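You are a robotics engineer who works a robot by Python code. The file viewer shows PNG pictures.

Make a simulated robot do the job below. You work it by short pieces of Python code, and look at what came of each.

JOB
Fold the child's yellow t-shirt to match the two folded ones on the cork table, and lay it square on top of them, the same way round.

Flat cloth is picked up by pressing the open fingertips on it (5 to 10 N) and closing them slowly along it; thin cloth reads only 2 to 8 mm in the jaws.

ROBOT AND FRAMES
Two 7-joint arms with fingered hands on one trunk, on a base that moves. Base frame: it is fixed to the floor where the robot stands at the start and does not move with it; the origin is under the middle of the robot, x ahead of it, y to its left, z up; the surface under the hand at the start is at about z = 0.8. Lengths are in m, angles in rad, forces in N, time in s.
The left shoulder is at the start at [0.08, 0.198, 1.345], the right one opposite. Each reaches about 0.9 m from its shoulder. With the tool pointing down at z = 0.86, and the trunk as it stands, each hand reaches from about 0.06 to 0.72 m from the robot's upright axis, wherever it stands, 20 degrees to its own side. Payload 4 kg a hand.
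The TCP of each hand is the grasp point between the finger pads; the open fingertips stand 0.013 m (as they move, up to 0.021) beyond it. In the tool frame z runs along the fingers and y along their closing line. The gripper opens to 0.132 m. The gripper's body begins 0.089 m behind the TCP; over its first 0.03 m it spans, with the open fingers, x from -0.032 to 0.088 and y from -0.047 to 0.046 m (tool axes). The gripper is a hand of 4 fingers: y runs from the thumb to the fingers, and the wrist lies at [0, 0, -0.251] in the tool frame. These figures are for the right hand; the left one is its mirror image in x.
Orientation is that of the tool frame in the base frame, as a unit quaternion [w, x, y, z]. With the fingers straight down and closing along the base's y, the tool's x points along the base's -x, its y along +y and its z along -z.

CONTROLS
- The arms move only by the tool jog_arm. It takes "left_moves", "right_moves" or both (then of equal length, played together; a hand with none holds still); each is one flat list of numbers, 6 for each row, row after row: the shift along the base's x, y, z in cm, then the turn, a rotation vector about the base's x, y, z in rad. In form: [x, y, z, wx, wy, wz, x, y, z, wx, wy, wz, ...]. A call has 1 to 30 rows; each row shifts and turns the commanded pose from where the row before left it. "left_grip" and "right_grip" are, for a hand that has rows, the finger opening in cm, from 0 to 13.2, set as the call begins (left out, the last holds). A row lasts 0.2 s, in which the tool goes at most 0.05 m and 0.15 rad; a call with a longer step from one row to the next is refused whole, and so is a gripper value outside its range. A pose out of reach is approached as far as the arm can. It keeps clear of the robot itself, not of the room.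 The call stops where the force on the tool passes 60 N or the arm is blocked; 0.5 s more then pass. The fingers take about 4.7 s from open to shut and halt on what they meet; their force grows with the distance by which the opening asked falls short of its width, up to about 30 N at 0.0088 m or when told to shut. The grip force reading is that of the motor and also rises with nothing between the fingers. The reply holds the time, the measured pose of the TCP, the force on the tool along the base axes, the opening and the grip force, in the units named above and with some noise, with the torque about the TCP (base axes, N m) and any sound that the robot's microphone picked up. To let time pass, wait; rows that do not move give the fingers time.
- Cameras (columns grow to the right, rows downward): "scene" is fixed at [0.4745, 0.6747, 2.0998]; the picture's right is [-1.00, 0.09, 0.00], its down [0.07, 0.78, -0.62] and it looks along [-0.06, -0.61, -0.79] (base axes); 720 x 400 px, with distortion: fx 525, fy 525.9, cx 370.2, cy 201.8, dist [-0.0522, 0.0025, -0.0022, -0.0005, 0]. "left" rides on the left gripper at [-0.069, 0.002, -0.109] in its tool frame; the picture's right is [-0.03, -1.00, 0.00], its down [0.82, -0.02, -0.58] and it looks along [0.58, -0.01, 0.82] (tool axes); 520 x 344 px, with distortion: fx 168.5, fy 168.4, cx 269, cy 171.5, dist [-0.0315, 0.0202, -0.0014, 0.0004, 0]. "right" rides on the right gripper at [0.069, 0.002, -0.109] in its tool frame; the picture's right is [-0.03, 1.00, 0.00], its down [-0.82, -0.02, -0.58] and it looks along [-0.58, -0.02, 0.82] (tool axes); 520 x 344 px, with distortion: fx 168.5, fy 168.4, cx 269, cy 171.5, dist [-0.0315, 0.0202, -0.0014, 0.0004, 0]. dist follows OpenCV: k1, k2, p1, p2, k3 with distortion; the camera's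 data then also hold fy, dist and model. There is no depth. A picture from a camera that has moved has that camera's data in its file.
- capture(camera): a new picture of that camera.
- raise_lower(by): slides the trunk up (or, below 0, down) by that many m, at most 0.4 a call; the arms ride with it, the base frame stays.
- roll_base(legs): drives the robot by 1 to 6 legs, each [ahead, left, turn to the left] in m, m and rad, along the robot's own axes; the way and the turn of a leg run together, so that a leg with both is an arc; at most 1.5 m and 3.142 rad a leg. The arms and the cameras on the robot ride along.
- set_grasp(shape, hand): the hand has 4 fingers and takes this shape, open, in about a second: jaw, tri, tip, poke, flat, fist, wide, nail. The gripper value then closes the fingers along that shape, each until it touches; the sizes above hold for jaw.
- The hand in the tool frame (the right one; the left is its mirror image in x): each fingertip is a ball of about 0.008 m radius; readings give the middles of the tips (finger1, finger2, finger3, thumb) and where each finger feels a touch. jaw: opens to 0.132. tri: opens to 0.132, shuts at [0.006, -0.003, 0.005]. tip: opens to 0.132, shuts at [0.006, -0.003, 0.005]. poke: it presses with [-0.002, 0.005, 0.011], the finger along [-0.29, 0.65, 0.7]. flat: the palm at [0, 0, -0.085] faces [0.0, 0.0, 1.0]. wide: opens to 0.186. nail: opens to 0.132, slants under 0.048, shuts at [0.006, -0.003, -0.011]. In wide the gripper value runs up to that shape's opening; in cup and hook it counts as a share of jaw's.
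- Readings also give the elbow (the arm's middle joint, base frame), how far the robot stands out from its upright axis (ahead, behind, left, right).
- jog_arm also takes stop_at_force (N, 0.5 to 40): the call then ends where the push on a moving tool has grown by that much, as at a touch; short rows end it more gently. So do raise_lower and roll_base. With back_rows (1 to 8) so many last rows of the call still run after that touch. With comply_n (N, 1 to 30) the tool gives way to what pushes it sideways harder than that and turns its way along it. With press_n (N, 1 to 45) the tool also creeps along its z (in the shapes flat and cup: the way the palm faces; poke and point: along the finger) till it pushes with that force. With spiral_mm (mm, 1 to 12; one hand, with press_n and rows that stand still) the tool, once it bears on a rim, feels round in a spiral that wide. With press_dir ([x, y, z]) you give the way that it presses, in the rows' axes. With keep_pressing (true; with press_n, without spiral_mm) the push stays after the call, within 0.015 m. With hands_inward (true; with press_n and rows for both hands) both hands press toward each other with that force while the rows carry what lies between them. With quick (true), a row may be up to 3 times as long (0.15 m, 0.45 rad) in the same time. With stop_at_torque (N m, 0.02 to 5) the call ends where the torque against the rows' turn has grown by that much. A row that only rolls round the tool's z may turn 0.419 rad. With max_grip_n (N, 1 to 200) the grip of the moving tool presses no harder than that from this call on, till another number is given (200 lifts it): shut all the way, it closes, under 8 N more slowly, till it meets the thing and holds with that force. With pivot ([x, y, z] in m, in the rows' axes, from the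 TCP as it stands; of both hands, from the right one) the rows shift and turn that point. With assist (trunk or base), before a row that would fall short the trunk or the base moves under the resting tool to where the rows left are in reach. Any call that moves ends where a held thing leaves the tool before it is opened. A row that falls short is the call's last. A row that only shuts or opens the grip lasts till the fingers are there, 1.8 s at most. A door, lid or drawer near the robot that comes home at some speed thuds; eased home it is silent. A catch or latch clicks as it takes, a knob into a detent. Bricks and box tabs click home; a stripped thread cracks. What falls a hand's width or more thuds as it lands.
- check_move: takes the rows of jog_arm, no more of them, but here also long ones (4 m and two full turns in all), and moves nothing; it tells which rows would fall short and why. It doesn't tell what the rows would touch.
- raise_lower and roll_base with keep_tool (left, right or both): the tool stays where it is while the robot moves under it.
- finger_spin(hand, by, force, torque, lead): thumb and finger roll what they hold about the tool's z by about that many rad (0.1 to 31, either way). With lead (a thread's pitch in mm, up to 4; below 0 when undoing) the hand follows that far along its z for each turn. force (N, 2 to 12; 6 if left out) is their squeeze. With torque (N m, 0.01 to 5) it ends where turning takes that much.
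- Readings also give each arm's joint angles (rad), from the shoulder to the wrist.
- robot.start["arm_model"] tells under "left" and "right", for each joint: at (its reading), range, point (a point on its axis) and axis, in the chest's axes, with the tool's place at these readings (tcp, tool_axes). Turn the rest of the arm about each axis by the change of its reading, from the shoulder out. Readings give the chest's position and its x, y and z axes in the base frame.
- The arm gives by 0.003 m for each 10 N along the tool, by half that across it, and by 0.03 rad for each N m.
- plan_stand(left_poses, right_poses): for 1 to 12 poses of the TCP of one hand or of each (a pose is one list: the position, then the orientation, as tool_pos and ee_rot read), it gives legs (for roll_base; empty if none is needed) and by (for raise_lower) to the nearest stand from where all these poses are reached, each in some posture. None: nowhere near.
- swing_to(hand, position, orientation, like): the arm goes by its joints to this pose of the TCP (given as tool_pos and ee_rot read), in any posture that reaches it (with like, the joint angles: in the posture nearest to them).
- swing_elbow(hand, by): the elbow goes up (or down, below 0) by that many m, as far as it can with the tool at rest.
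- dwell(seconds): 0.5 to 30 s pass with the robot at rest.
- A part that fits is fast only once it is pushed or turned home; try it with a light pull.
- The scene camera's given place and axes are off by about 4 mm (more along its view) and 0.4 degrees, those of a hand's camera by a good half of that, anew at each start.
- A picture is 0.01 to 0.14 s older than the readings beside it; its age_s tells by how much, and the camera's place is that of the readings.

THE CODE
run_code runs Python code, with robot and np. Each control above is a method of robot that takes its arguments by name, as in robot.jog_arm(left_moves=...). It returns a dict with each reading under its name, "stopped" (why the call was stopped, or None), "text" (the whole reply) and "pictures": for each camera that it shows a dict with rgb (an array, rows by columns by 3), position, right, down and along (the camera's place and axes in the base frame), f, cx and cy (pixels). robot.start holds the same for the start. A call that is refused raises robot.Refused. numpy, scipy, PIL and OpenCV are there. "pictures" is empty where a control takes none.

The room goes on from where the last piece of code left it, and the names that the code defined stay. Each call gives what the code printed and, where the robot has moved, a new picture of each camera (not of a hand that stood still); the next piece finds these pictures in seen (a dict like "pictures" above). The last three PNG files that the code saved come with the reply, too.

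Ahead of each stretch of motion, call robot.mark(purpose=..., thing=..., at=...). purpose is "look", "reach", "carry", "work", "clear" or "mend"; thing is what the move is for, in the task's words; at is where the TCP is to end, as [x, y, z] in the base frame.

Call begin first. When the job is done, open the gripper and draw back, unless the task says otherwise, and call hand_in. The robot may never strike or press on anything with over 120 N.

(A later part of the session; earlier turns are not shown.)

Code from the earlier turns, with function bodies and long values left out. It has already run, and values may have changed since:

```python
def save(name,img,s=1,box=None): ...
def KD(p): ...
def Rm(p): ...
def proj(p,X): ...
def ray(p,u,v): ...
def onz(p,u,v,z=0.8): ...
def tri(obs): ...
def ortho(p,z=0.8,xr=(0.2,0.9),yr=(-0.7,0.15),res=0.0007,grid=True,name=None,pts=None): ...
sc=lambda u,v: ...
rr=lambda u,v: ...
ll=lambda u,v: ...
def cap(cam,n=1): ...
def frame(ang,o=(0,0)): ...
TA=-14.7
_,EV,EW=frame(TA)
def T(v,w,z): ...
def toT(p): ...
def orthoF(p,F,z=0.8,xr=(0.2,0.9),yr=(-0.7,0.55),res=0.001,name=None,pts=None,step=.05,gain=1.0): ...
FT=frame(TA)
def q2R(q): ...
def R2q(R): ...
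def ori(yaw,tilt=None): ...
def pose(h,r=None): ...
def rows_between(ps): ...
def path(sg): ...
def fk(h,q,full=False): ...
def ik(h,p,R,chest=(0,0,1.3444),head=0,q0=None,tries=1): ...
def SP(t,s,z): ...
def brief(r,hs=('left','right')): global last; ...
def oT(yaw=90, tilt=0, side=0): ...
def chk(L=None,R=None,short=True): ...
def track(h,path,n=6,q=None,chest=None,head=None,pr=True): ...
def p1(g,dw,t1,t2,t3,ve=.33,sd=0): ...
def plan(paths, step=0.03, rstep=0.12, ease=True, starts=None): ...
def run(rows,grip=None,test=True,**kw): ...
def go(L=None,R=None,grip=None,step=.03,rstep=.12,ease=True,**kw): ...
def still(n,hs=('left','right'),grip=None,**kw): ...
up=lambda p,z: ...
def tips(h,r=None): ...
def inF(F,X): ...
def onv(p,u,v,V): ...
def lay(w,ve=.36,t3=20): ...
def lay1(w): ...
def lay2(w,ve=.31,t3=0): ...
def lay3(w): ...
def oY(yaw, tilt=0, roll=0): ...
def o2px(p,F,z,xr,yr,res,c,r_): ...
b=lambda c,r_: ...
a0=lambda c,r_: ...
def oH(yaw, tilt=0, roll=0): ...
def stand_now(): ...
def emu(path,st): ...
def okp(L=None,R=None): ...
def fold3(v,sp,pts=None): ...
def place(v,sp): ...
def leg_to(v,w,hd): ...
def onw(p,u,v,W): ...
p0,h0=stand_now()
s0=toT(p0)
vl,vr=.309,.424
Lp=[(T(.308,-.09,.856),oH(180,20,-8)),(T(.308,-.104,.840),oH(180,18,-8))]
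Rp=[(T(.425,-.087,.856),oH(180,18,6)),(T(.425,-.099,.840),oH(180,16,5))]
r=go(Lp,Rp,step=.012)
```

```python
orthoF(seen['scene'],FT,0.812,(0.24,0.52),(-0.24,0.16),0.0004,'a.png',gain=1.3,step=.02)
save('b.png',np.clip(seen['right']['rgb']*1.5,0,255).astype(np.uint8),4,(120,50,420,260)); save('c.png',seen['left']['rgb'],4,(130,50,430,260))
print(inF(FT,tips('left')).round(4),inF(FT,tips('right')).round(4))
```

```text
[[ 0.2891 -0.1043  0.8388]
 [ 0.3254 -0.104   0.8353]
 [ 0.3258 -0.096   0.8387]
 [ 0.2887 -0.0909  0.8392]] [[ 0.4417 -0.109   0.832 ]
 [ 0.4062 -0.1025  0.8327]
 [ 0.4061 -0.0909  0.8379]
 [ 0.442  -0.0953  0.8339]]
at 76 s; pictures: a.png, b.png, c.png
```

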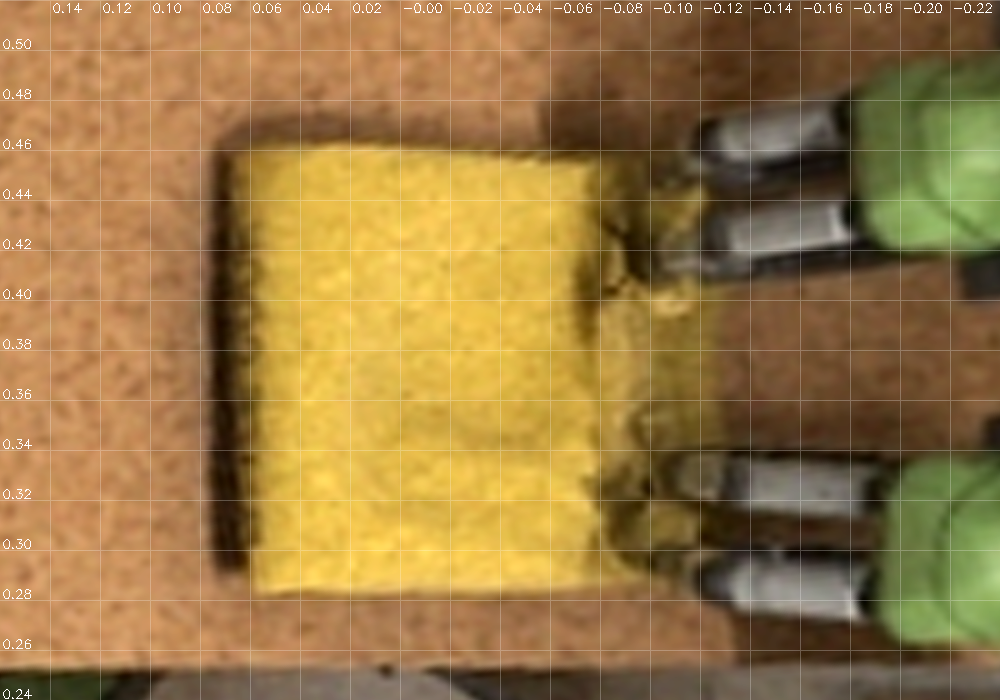

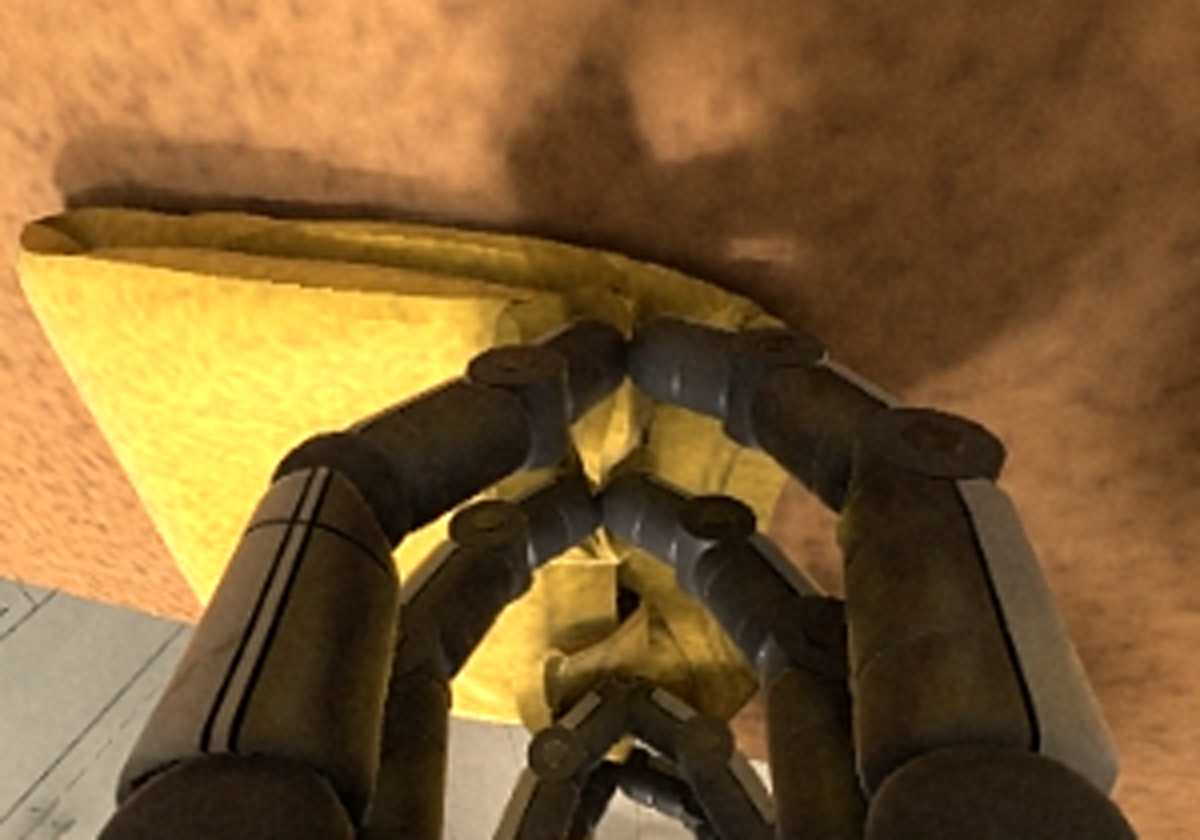

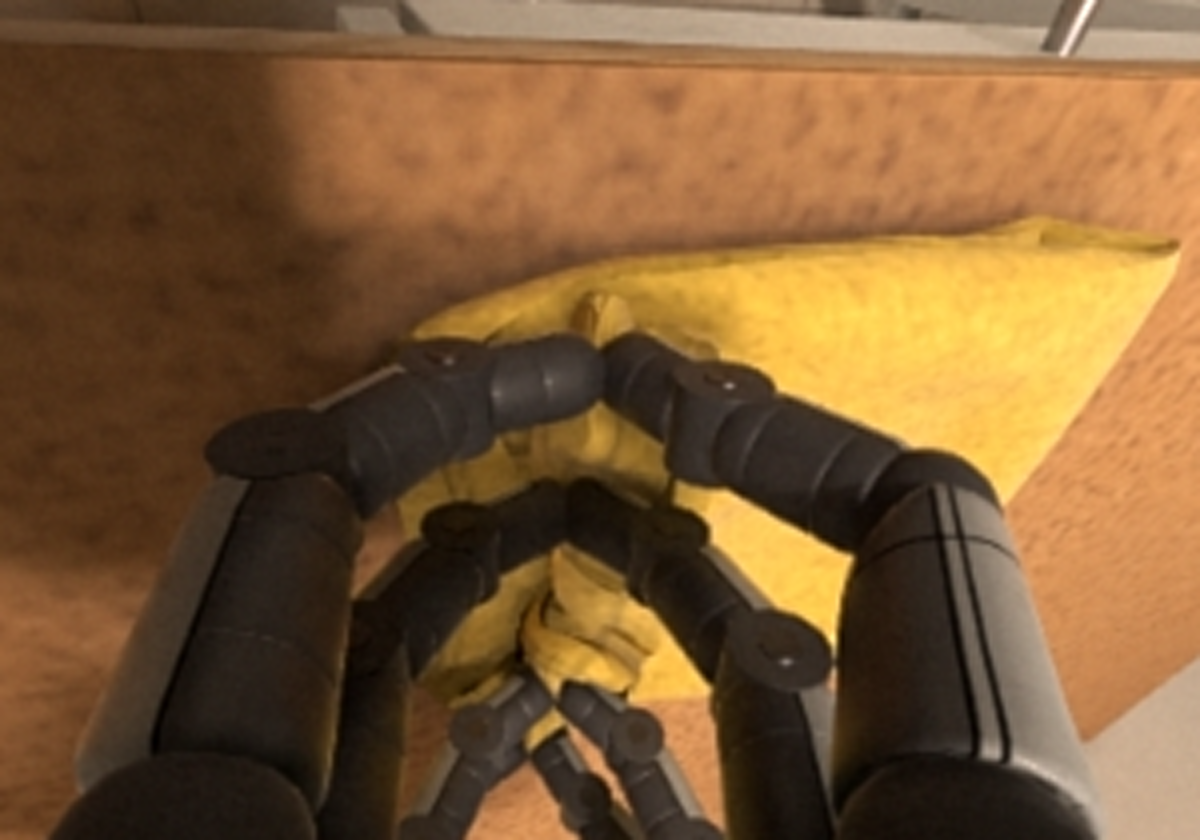

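```python
robot.mark(purpose='clear',thing="yellow t-shirt, let go of the hem",at=[float(x) for x in T(.423,-.097,.842)])
o=plan({'left':[(T(.310,-.100,.842),oH(180,2,-6))],'right':[(T(.423,-.097,.842),oH(180,2,5))]},rstep=.04,ease=False)
r=run(o,grip=4.4)
```

```text
t 78.4 stopped None base [-0.0784, -0.3046, 0.751] chest [-0.0768, -0.3007, 1.3439]
  left T [ 0.3103 -0.1001  0.8423] F [2.7, -2.5, -0.5] w 0.0444 g 0.1 q [-0.941, 0.017, 0.412, 1.436, 2.344, 2.189, 0.726]
  right T [ 0.4232 -0.0966  0.8421] F [-1.7, 5.6, 3.6] w 0.0252 g 2.0 q [0.206, -0.51, 1.004, 1.281, 2.405, 2.271, -1.566]
at 78 s; pictures: scene, right, left
```

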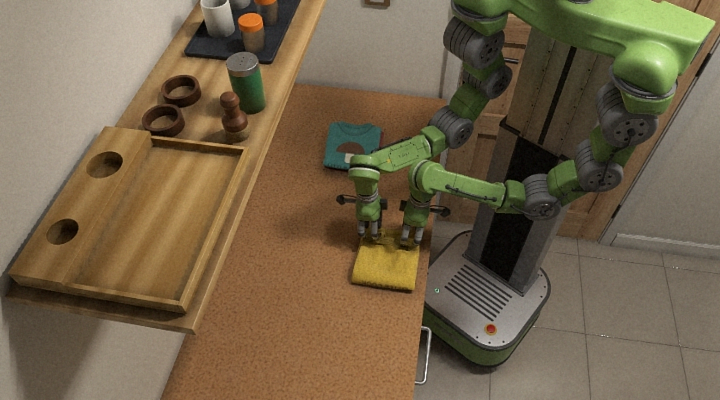

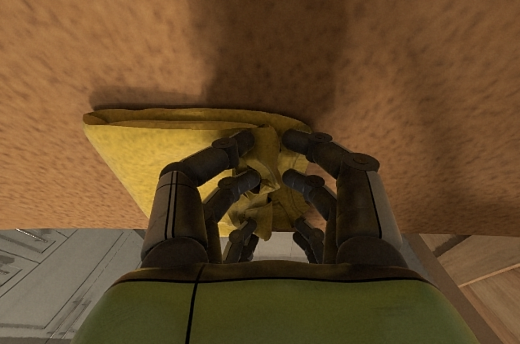

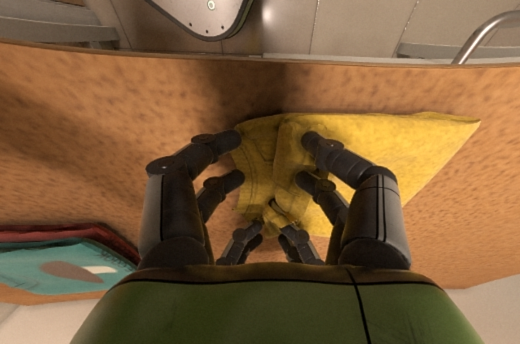

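```python
orthoF(seen['scene'],FT,0.82,(0.24,0.52),(-0.24,0.16),0.0004,'a.png',gain=1.3,step=.02)
save('b.png',np.clip(seen['right']['rgb']*1.5,0,255).astype(np.uint8),4,(120,50,420,260)); save('c.png',seen['left']['rgb'],4,(130,50,430,260))
print(inF(FT,tips('left')).round(4),inF(FT,tips('right')).round(4))
```

```text
[[ 0.2922 -0.13    0.8343]
 [ 0.3278 -0.1286  0.838 ]
 [ 0.3284 -0.0707  0.8407]
 [ 0.2918 -0.0704  0.8364]] [[ 0.4408 -0.1122  0.8366]
 [ 0.4055 -0.1139  0.8385]
 [ 0.4053 -0.0789  0.8402]
 [ 0.4403 -0.0775  0.8372]]
at 78 s; pictures: a.png, b.png, c.png
```

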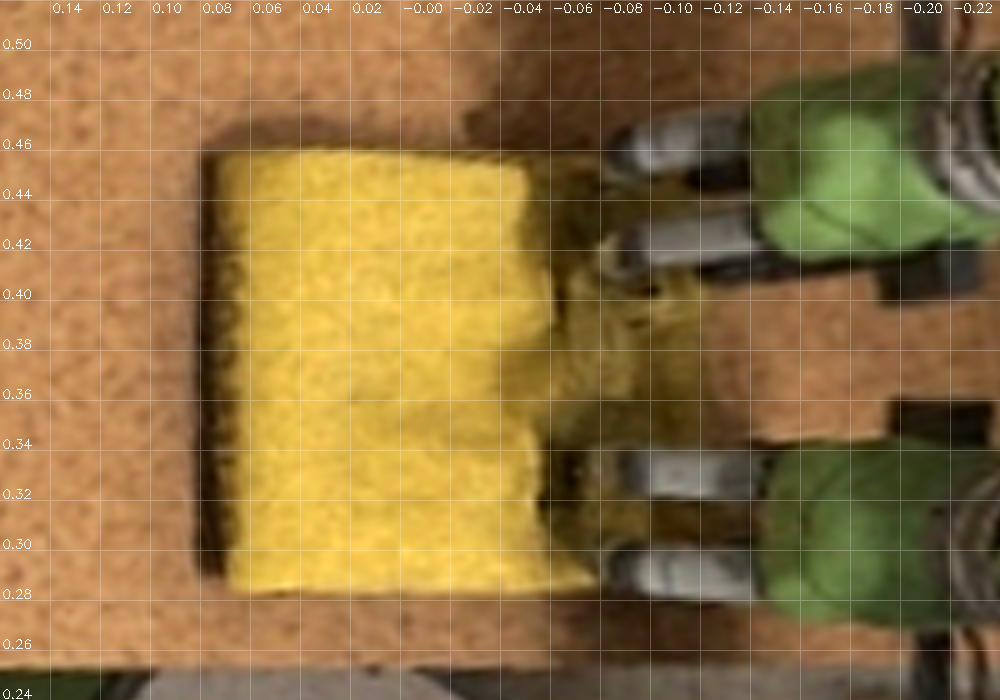

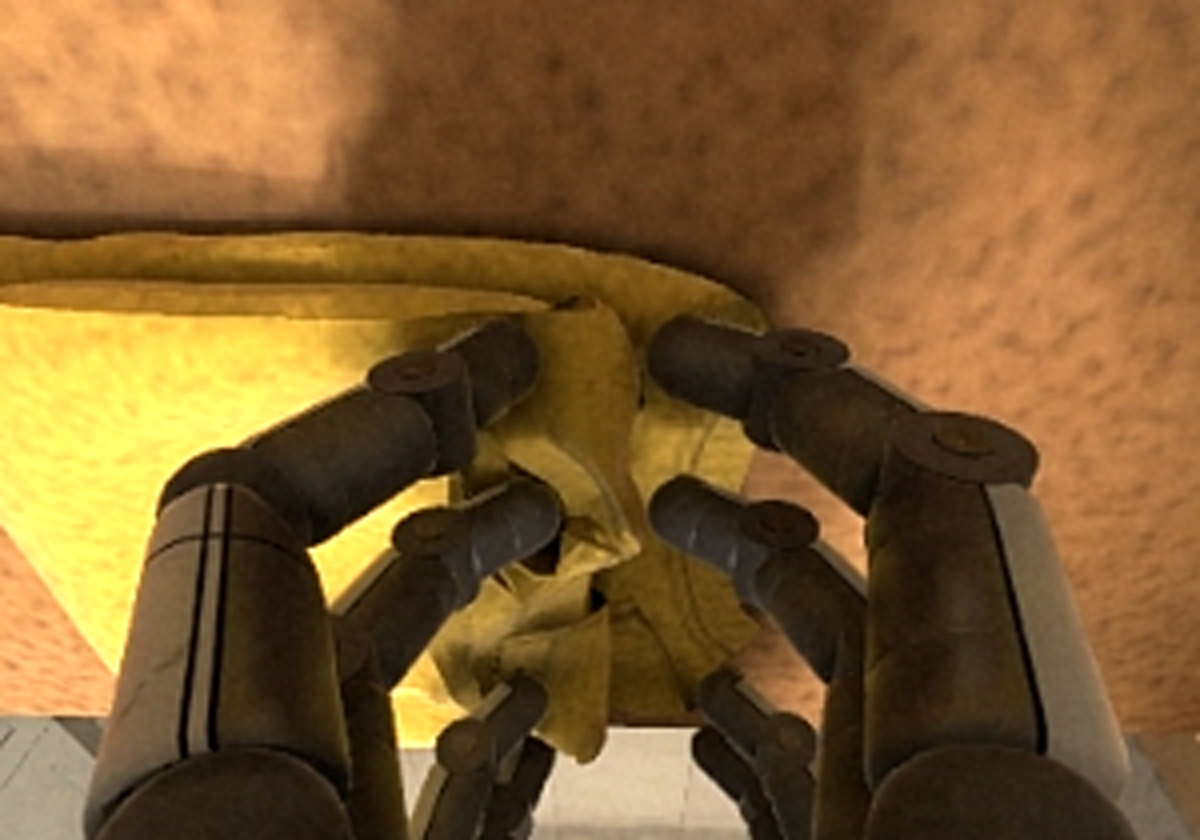

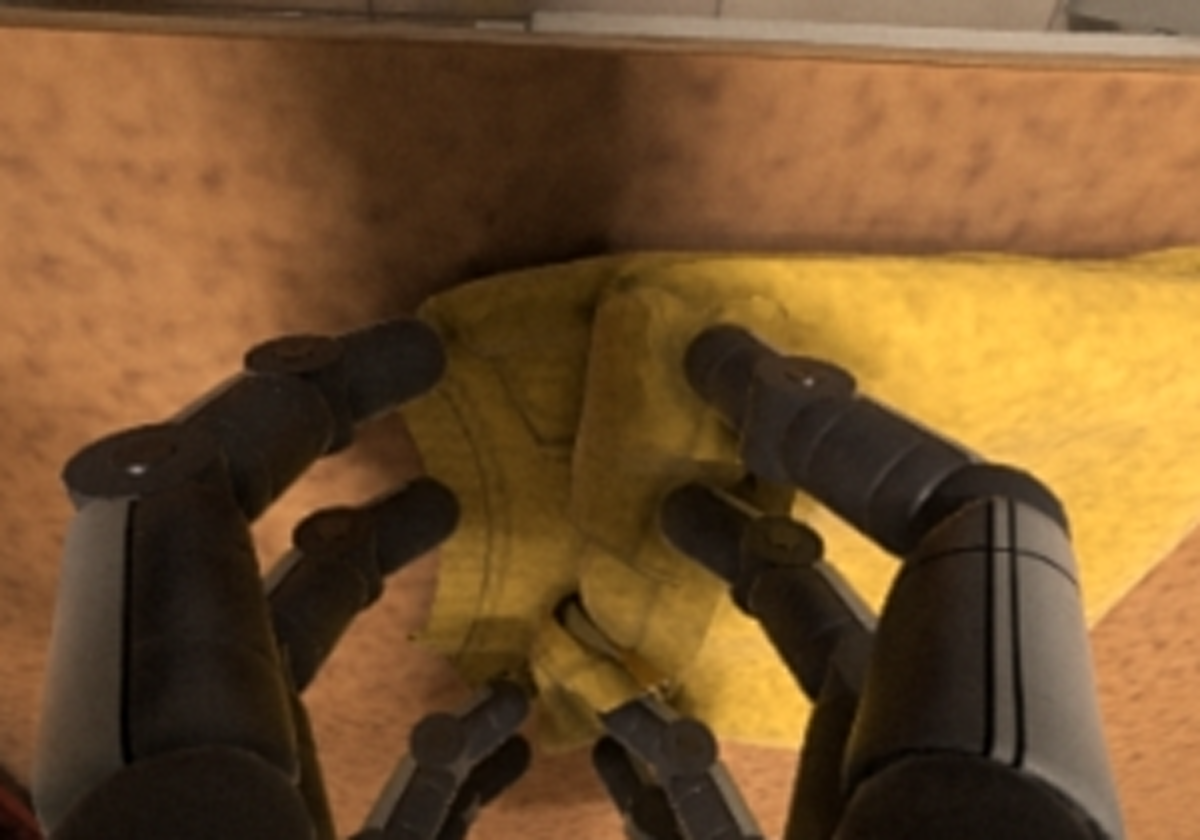

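```python
M={k:cap(k,4) for k in ('left','right','scene')}
print(robot.capture(camera='right').keys())
orthoF(M['left'],FT,0.828,(0.26,0.48),(-0.18,0.04),0.00025,'a.png',gain=1.6,step=.02)
orthoF(M['right'],FT,0.828,(0.26,0.48),(-0.18,0.04),0.00025,'b.png',gain=2.0,step=.02)
save('c.png',np.clip(M['scene']['rgb']*1.7,0,255).astype(np.uint8),10,(340,200,440,300))
```

```text
dict_keys(['stopped', 'text', 'taken', 'pictures'])
at 78 s; pictures: a.png, b.png, c.png
```

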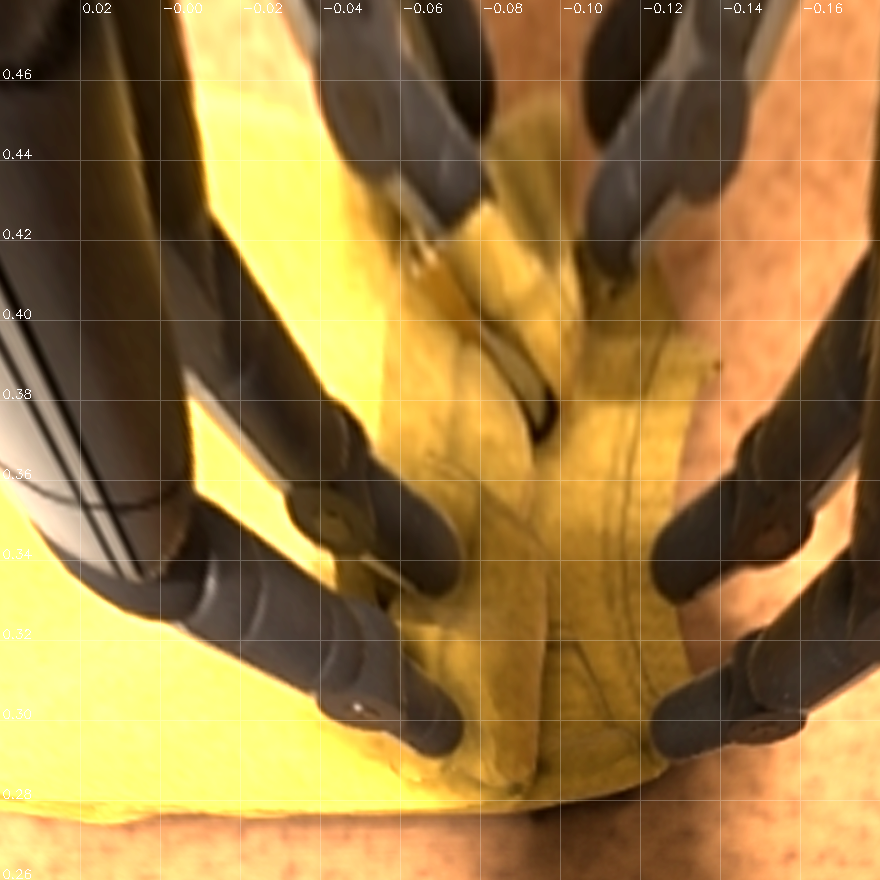

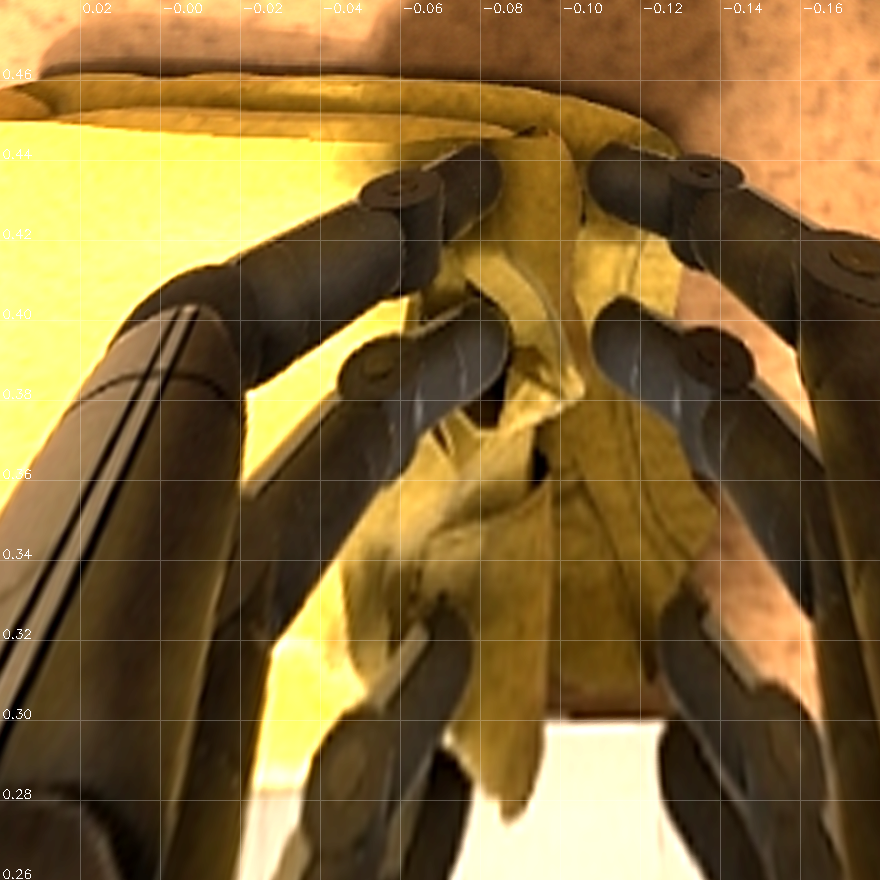

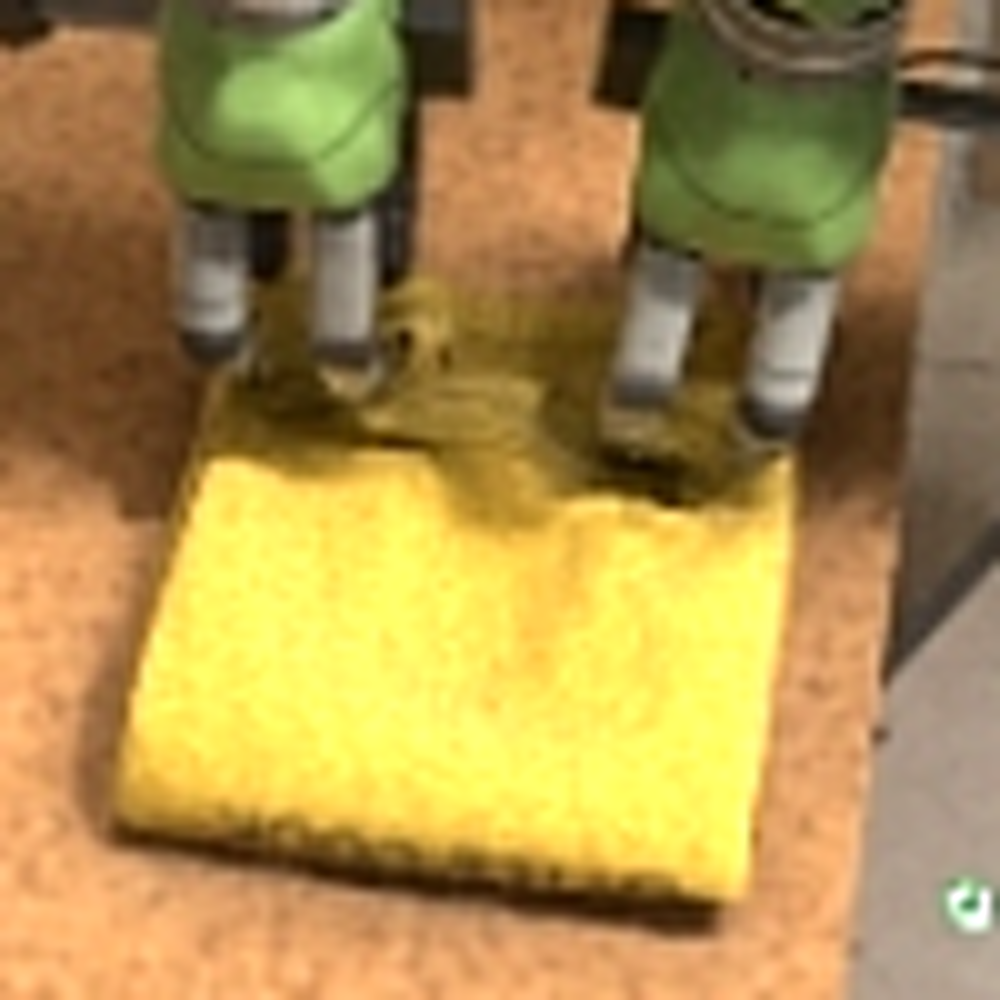

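```python
Lp=[(T(.310,-.094,.865),oH(180,2,-6)),(T(.311,-.04,.885),oH(180,0,-6)),(T(.313,.04,.875),oH(180,-6,-5)),(T(.313,.059,.85),oH(180,-7,-5))]
Rp=[(T(.423,-.089,.865),oH(180,2,5)),(T(.425,-.04,.885),oH(180,0,5)),(T(.427,.04,.875),oH(180,-6,4)),(T(.427,.059,.85),oH(180,-7,4))]
print(okp(Lp,Rp))
robot.mark(purpose='reach',thing="folded yellow t-shirt, fold edge",at=[float(x) for x in T(.427,.059,.82)])
r=go(Lp,Rp,grip=2.9,step=.018)
```

```text
ok
t 81.8 stopped None base [-0.0785, -0.3046, 0.751] chest [-0.0761, -0.2994, 1.3439]
  left T [0.3131 0.059  0.8497] F [2.6, -1.1, -0.9] w 0.0288 g 0.0 q [-0.511, 0.239, 0.386, 1.173, 2.505, 2.224, 0.304]
  right T [0.4269 0.0591 0.8499] F [-1.3, 3.7, 5.0] w 0.0283 g 0.0 q [-0.068, 0.195, 0.721, 0.756, 2.316, 2.283, -1.323]
at 82 s; pictures: scene, right, left
```

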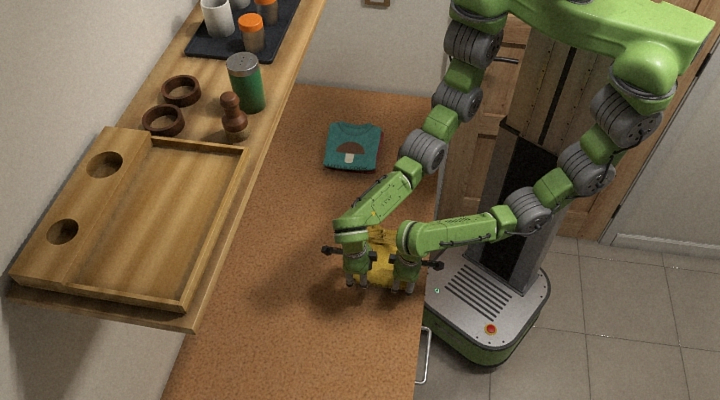

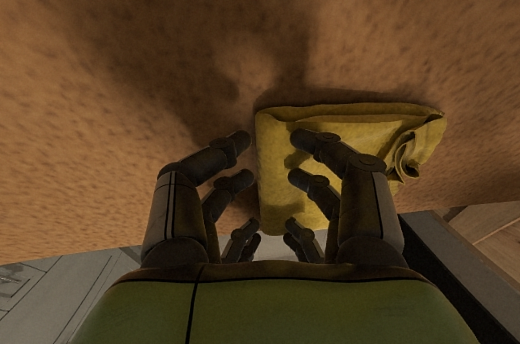

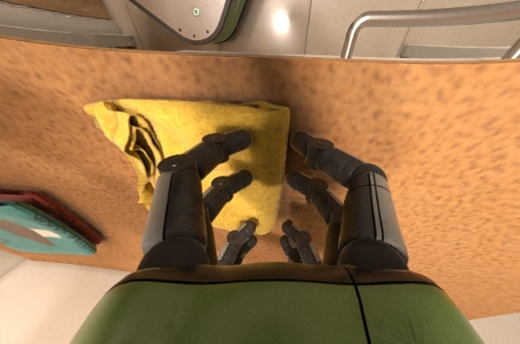

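```python
tp=np.r_[inF(FT,tips('left')),inF(FT,tips('right'))]; print(tp.round(4))
N=dict(seen)
orthoF(seen['right'],FT,0.812,(0.26,0.48),(-0.18,0.14),0.0003,'a.png',pts=tp,gain=1.5,step=.02)
orthoF(seen['left'],FT,0.812,(0.26,0.48),(-0.18,0.14),0.0003,'b.png',pts=tp,gain=1.1,step=.02)
orthoF(seen['scene'],FT,0.812,(0.26,0.48),(-0.18,0.14),0.0003,'c.png',pts=tp,gain=1.3,step=.02)
```

```text
[[0.2958 0.0365 0.8458]
 [0.3313 0.0355 0.8492]
 [0.3323 0.0804 0.8437]
 [0.2943 0.0808 0.8397]
 [0.4449 0.0354 0.8464]
 [0.4087 0.0372 0.8486]
 [0.4085 0.0806 0.8434]
 [0.4436 0.081  0.8407]]
at 82 s; pictures: a.png, b.png, c.png
```

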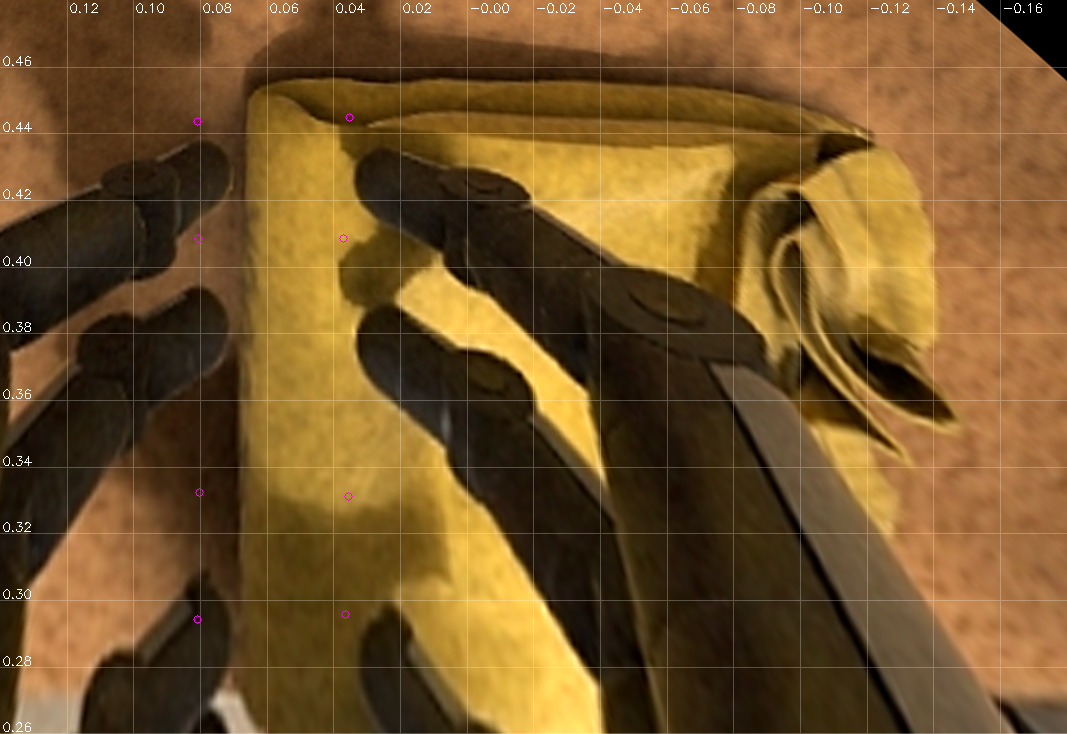

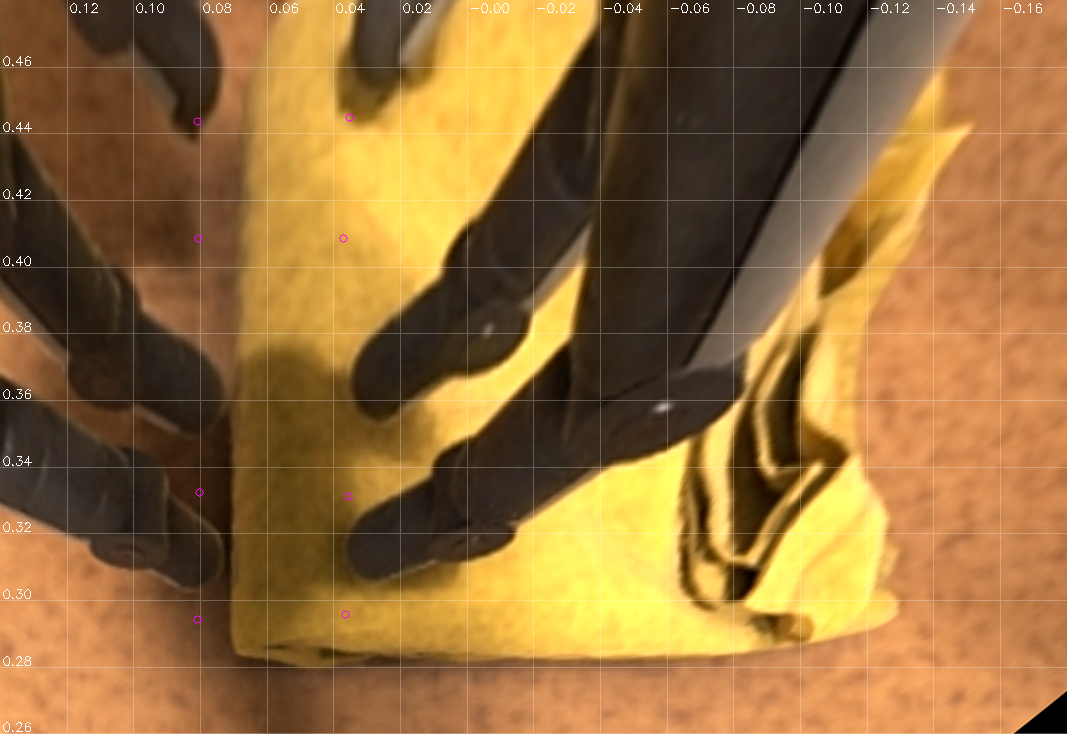

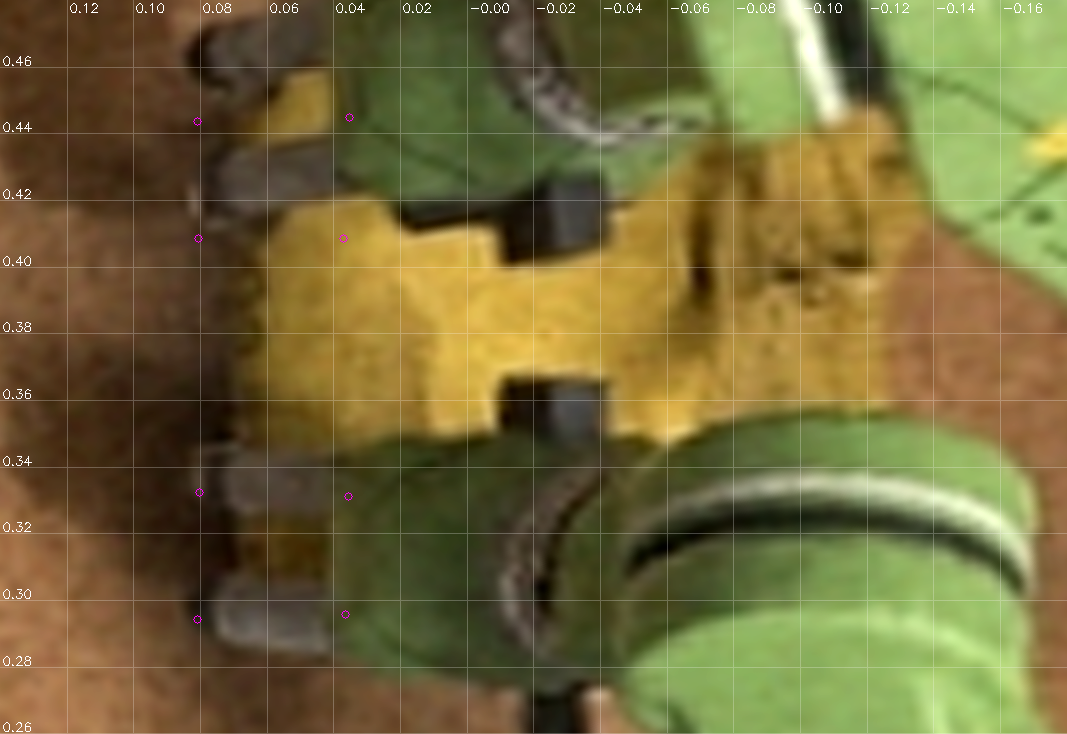

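```python
robot.mark(purpose='reach',thing="folded yellow t-shirt, pinch the fold edge",at=[float(x) for x in T(.425,.055,.818)])
r=go([(T(.313,.0585,.83),oH(180,-9,-4)),(T(.313,.058,.8178),oH(180,-9,-4))],[(T(.425,.0555,.83),oH(180,-9,3.5)),(T(.425,.055,.8175),oH(180,-9,3.5))],step=.007,ease=False)
print(inF(FT,tips('left')).round(4),inF(FT,tips('right')).round(4))
```

```text
t 83.3 stopped None base [-0.0784, -0.3046, 0.751] chest [-0.0771, -0.2998, 1.3441]
  left T [0.313  0.0585 0.8201] F [2.5, -1.6, 2.5] w 0.029 g 0.0 q [-0.499, 0.291, 0.307, 1.103, 2.594, 2.114, 0.353]
  right T [0.4246 0.0551 0.8193] F [-1.8, 4.7, 8.0] w 0.0286 g 0.0 q [-0.082, 0.248, 0.614, 0.724, 2.351, 2.187, -1.25]
[[0.2957 0.036  0.8171]
 [0.3308 0.0359 0.82  ]
 [0.3322 0.0797 0.8132]
 [0.2941 0.08   0.8095]] [[0.4426 0.0313 0.8169]
 [0.4064 0.0333 0.8186]
 [0.4063 0.0764 0.8118]
 [0.4414 0.0766 0.8095]]
at 83 s; pictures: scene, right, left
```

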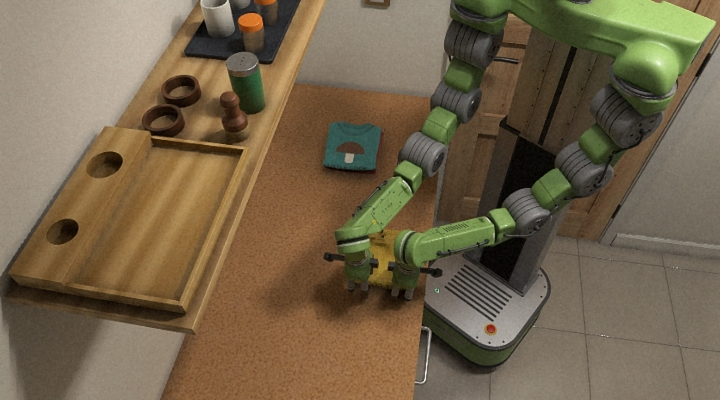

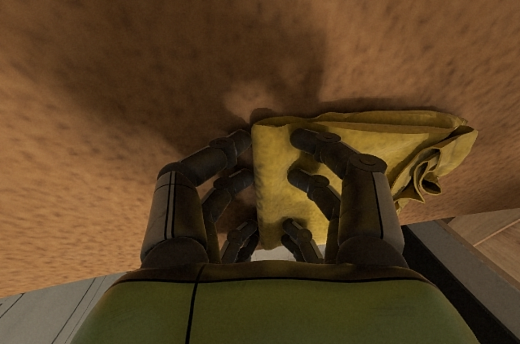

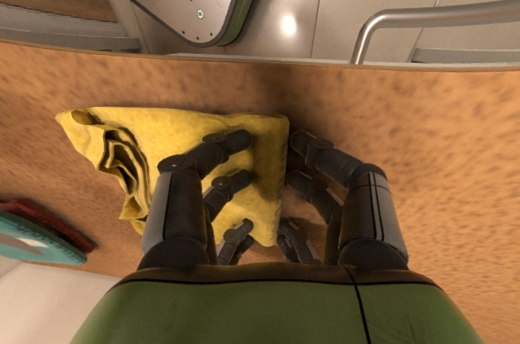

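```python
rows={'left':np.zeros((9,6)),'right':np.zeros((9,6))}
for h in rows: rows[h][0:4,:3]=-EW*.2
r=run(rows,grip=0,test=False)
print(inF(FT,tips('left')).round(4),inF(FT,tips('right')).round(4))
```

```text
t 85.4 stopped None base [-0.0784, -0.3045, 0.751] chest [-0.0775, -0.2994, 1.3439]
  left T [0.313  0.0517 0.8207] F [3.7, -0.4, 5.0] w 0.0 g 30.0 q [-0.513, 0.276, 0.314, 1.121, 2.588, 2.121, 0.363]
  right T [0.4248 0.0493 0.8211] F [-0.5, 7.6, 10.6] w 0.0005 g 29.9 q [-0.075, 0.211, 0.644, 0.747, 2.34, 2.204, -1.271]
[[0.2958 0.0402 0.8168]
 [0.3307 0.0403 0.8177]
 [0.332  0.0598 0.815 ]
 [0.2942 0.0567 0.8136]] [[0.443  0.0371 0.8169]
 [0.4067 0.0377 0.8187]
 [0.4073 0.0565 0.8158]
 [0.4428 0.0534 0.8138]]
at 86 s; pictures: scene, right, left
```

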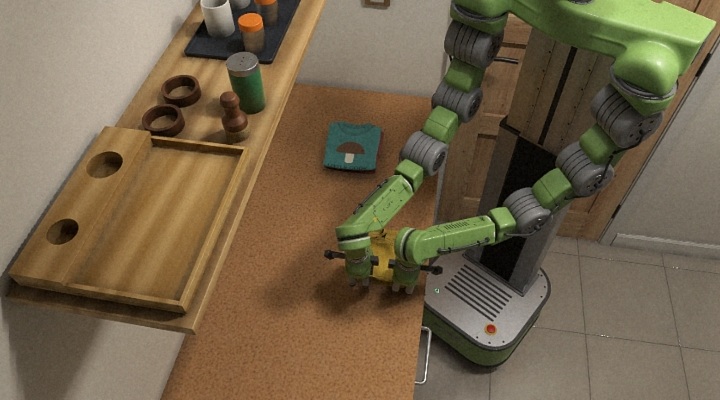

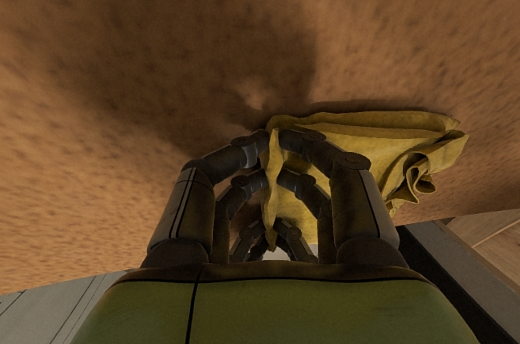

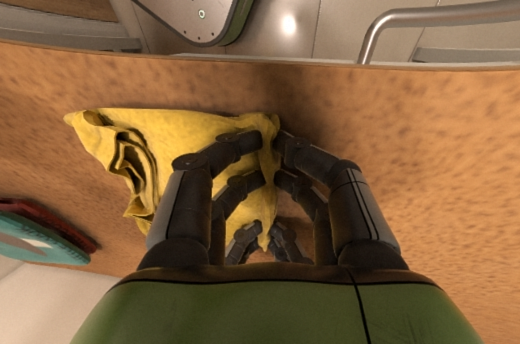

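```python
save('a.png',np.clip(seen['right']['rgb']*1.7,0,255).astype(np.uint8),5,(190,80,410,260)); save('b.png',seen['left']['rgb'],5,(130,80,350,260))
```

```text
at 86 s; pictures: a.png, b.png
```

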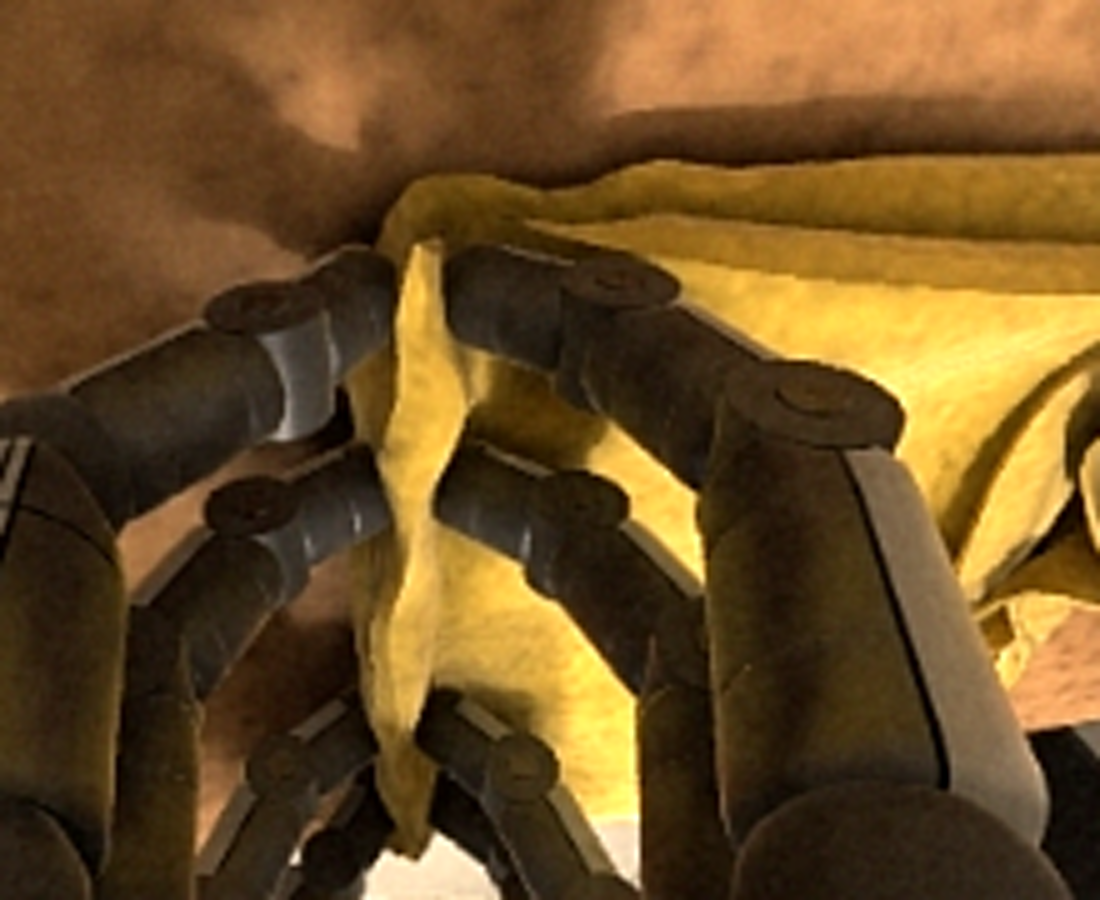

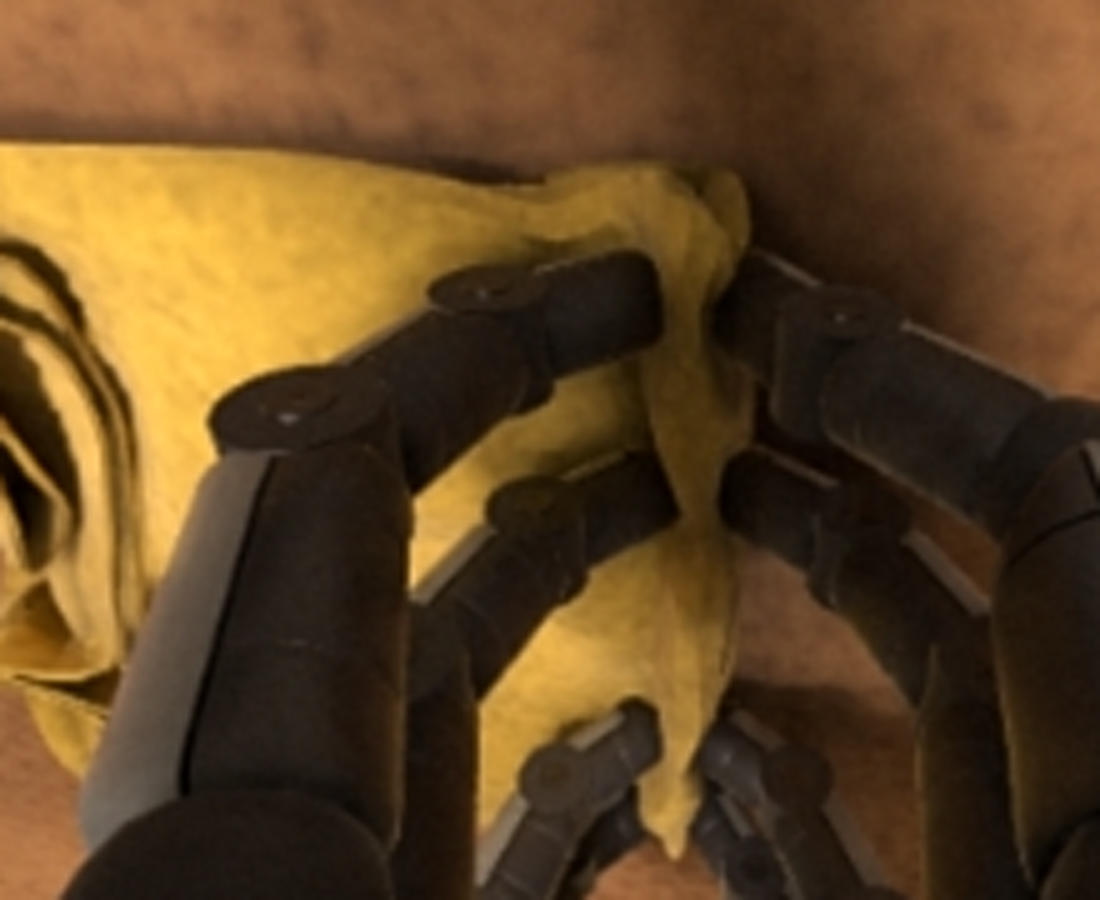

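```python
def lift4(v,sp): return [(T(v,.048,.845),oH(180,-4,sp*.6)),(T(v,.015,.92),oH(180,8,sp*.9)),(T(v,-.01,1.0),oH(180,22,sp)),(T(v,-.015,1.065),oH(180,33,sp))]
Lp,Rp=lift4(.312,-8),lift4(.426,6)
print(okp(Lp,Rp))
robot.mark(purpose='carry',thing="folded yellow t-shirt, onto the stack",at=[float(x) for x in T(.485,-.345,.86)])
r=go(Lp,Rp,step=.018)
```

```text
ok
t 91.3 stopped None base [-0.0784, -0.3046, 0.751] chest [-0.077, -0.301, 1.3439]
  left T [ 0.3121 -0.0166  1.0626] F [4.0, -0.3, -3.8] w 0.0002 g 30.1 q [-1.045, -0.103, 1.103, 1.222, 1.332, 2.716, 0.133]
  right T [ 0.4267 -0.0177  1.0609] F [-3.1, 5.6, 2.2] w 0.0 g 29.8 q [0.332, -0.49, 1.201, 1.6, 2.674, 2.532, -1.578]
at 91 s; pictures: scene, right, left
```

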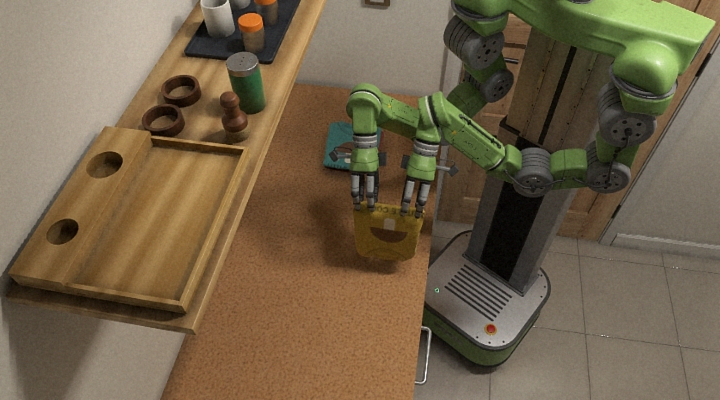

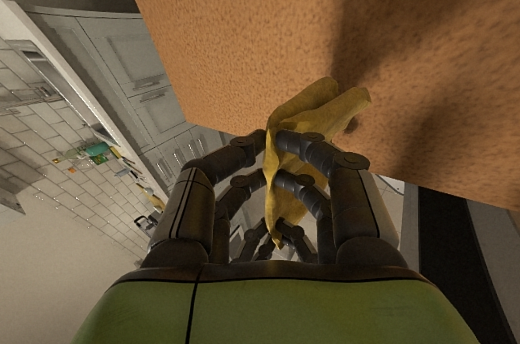

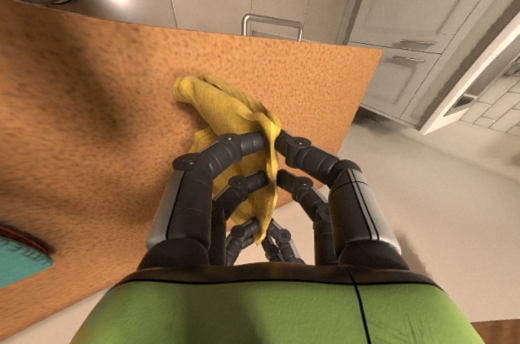

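```python
save('a.png',np.clip(seen['right']['rgb']*1.7,0,255).astype(np.uint8),4,(180,40,480,270)); save('b.png',seen['left']['rgb'],4,(50,40,350,270)); save('c.png',np.clip(cap('scene',4)['rgb']*1.5,0,255).astype(np.uint8),7,(310,140,450,300))
Q=dict(seen)
```

```text
at 95 s; pictures: a.png, b.png, c.png
```

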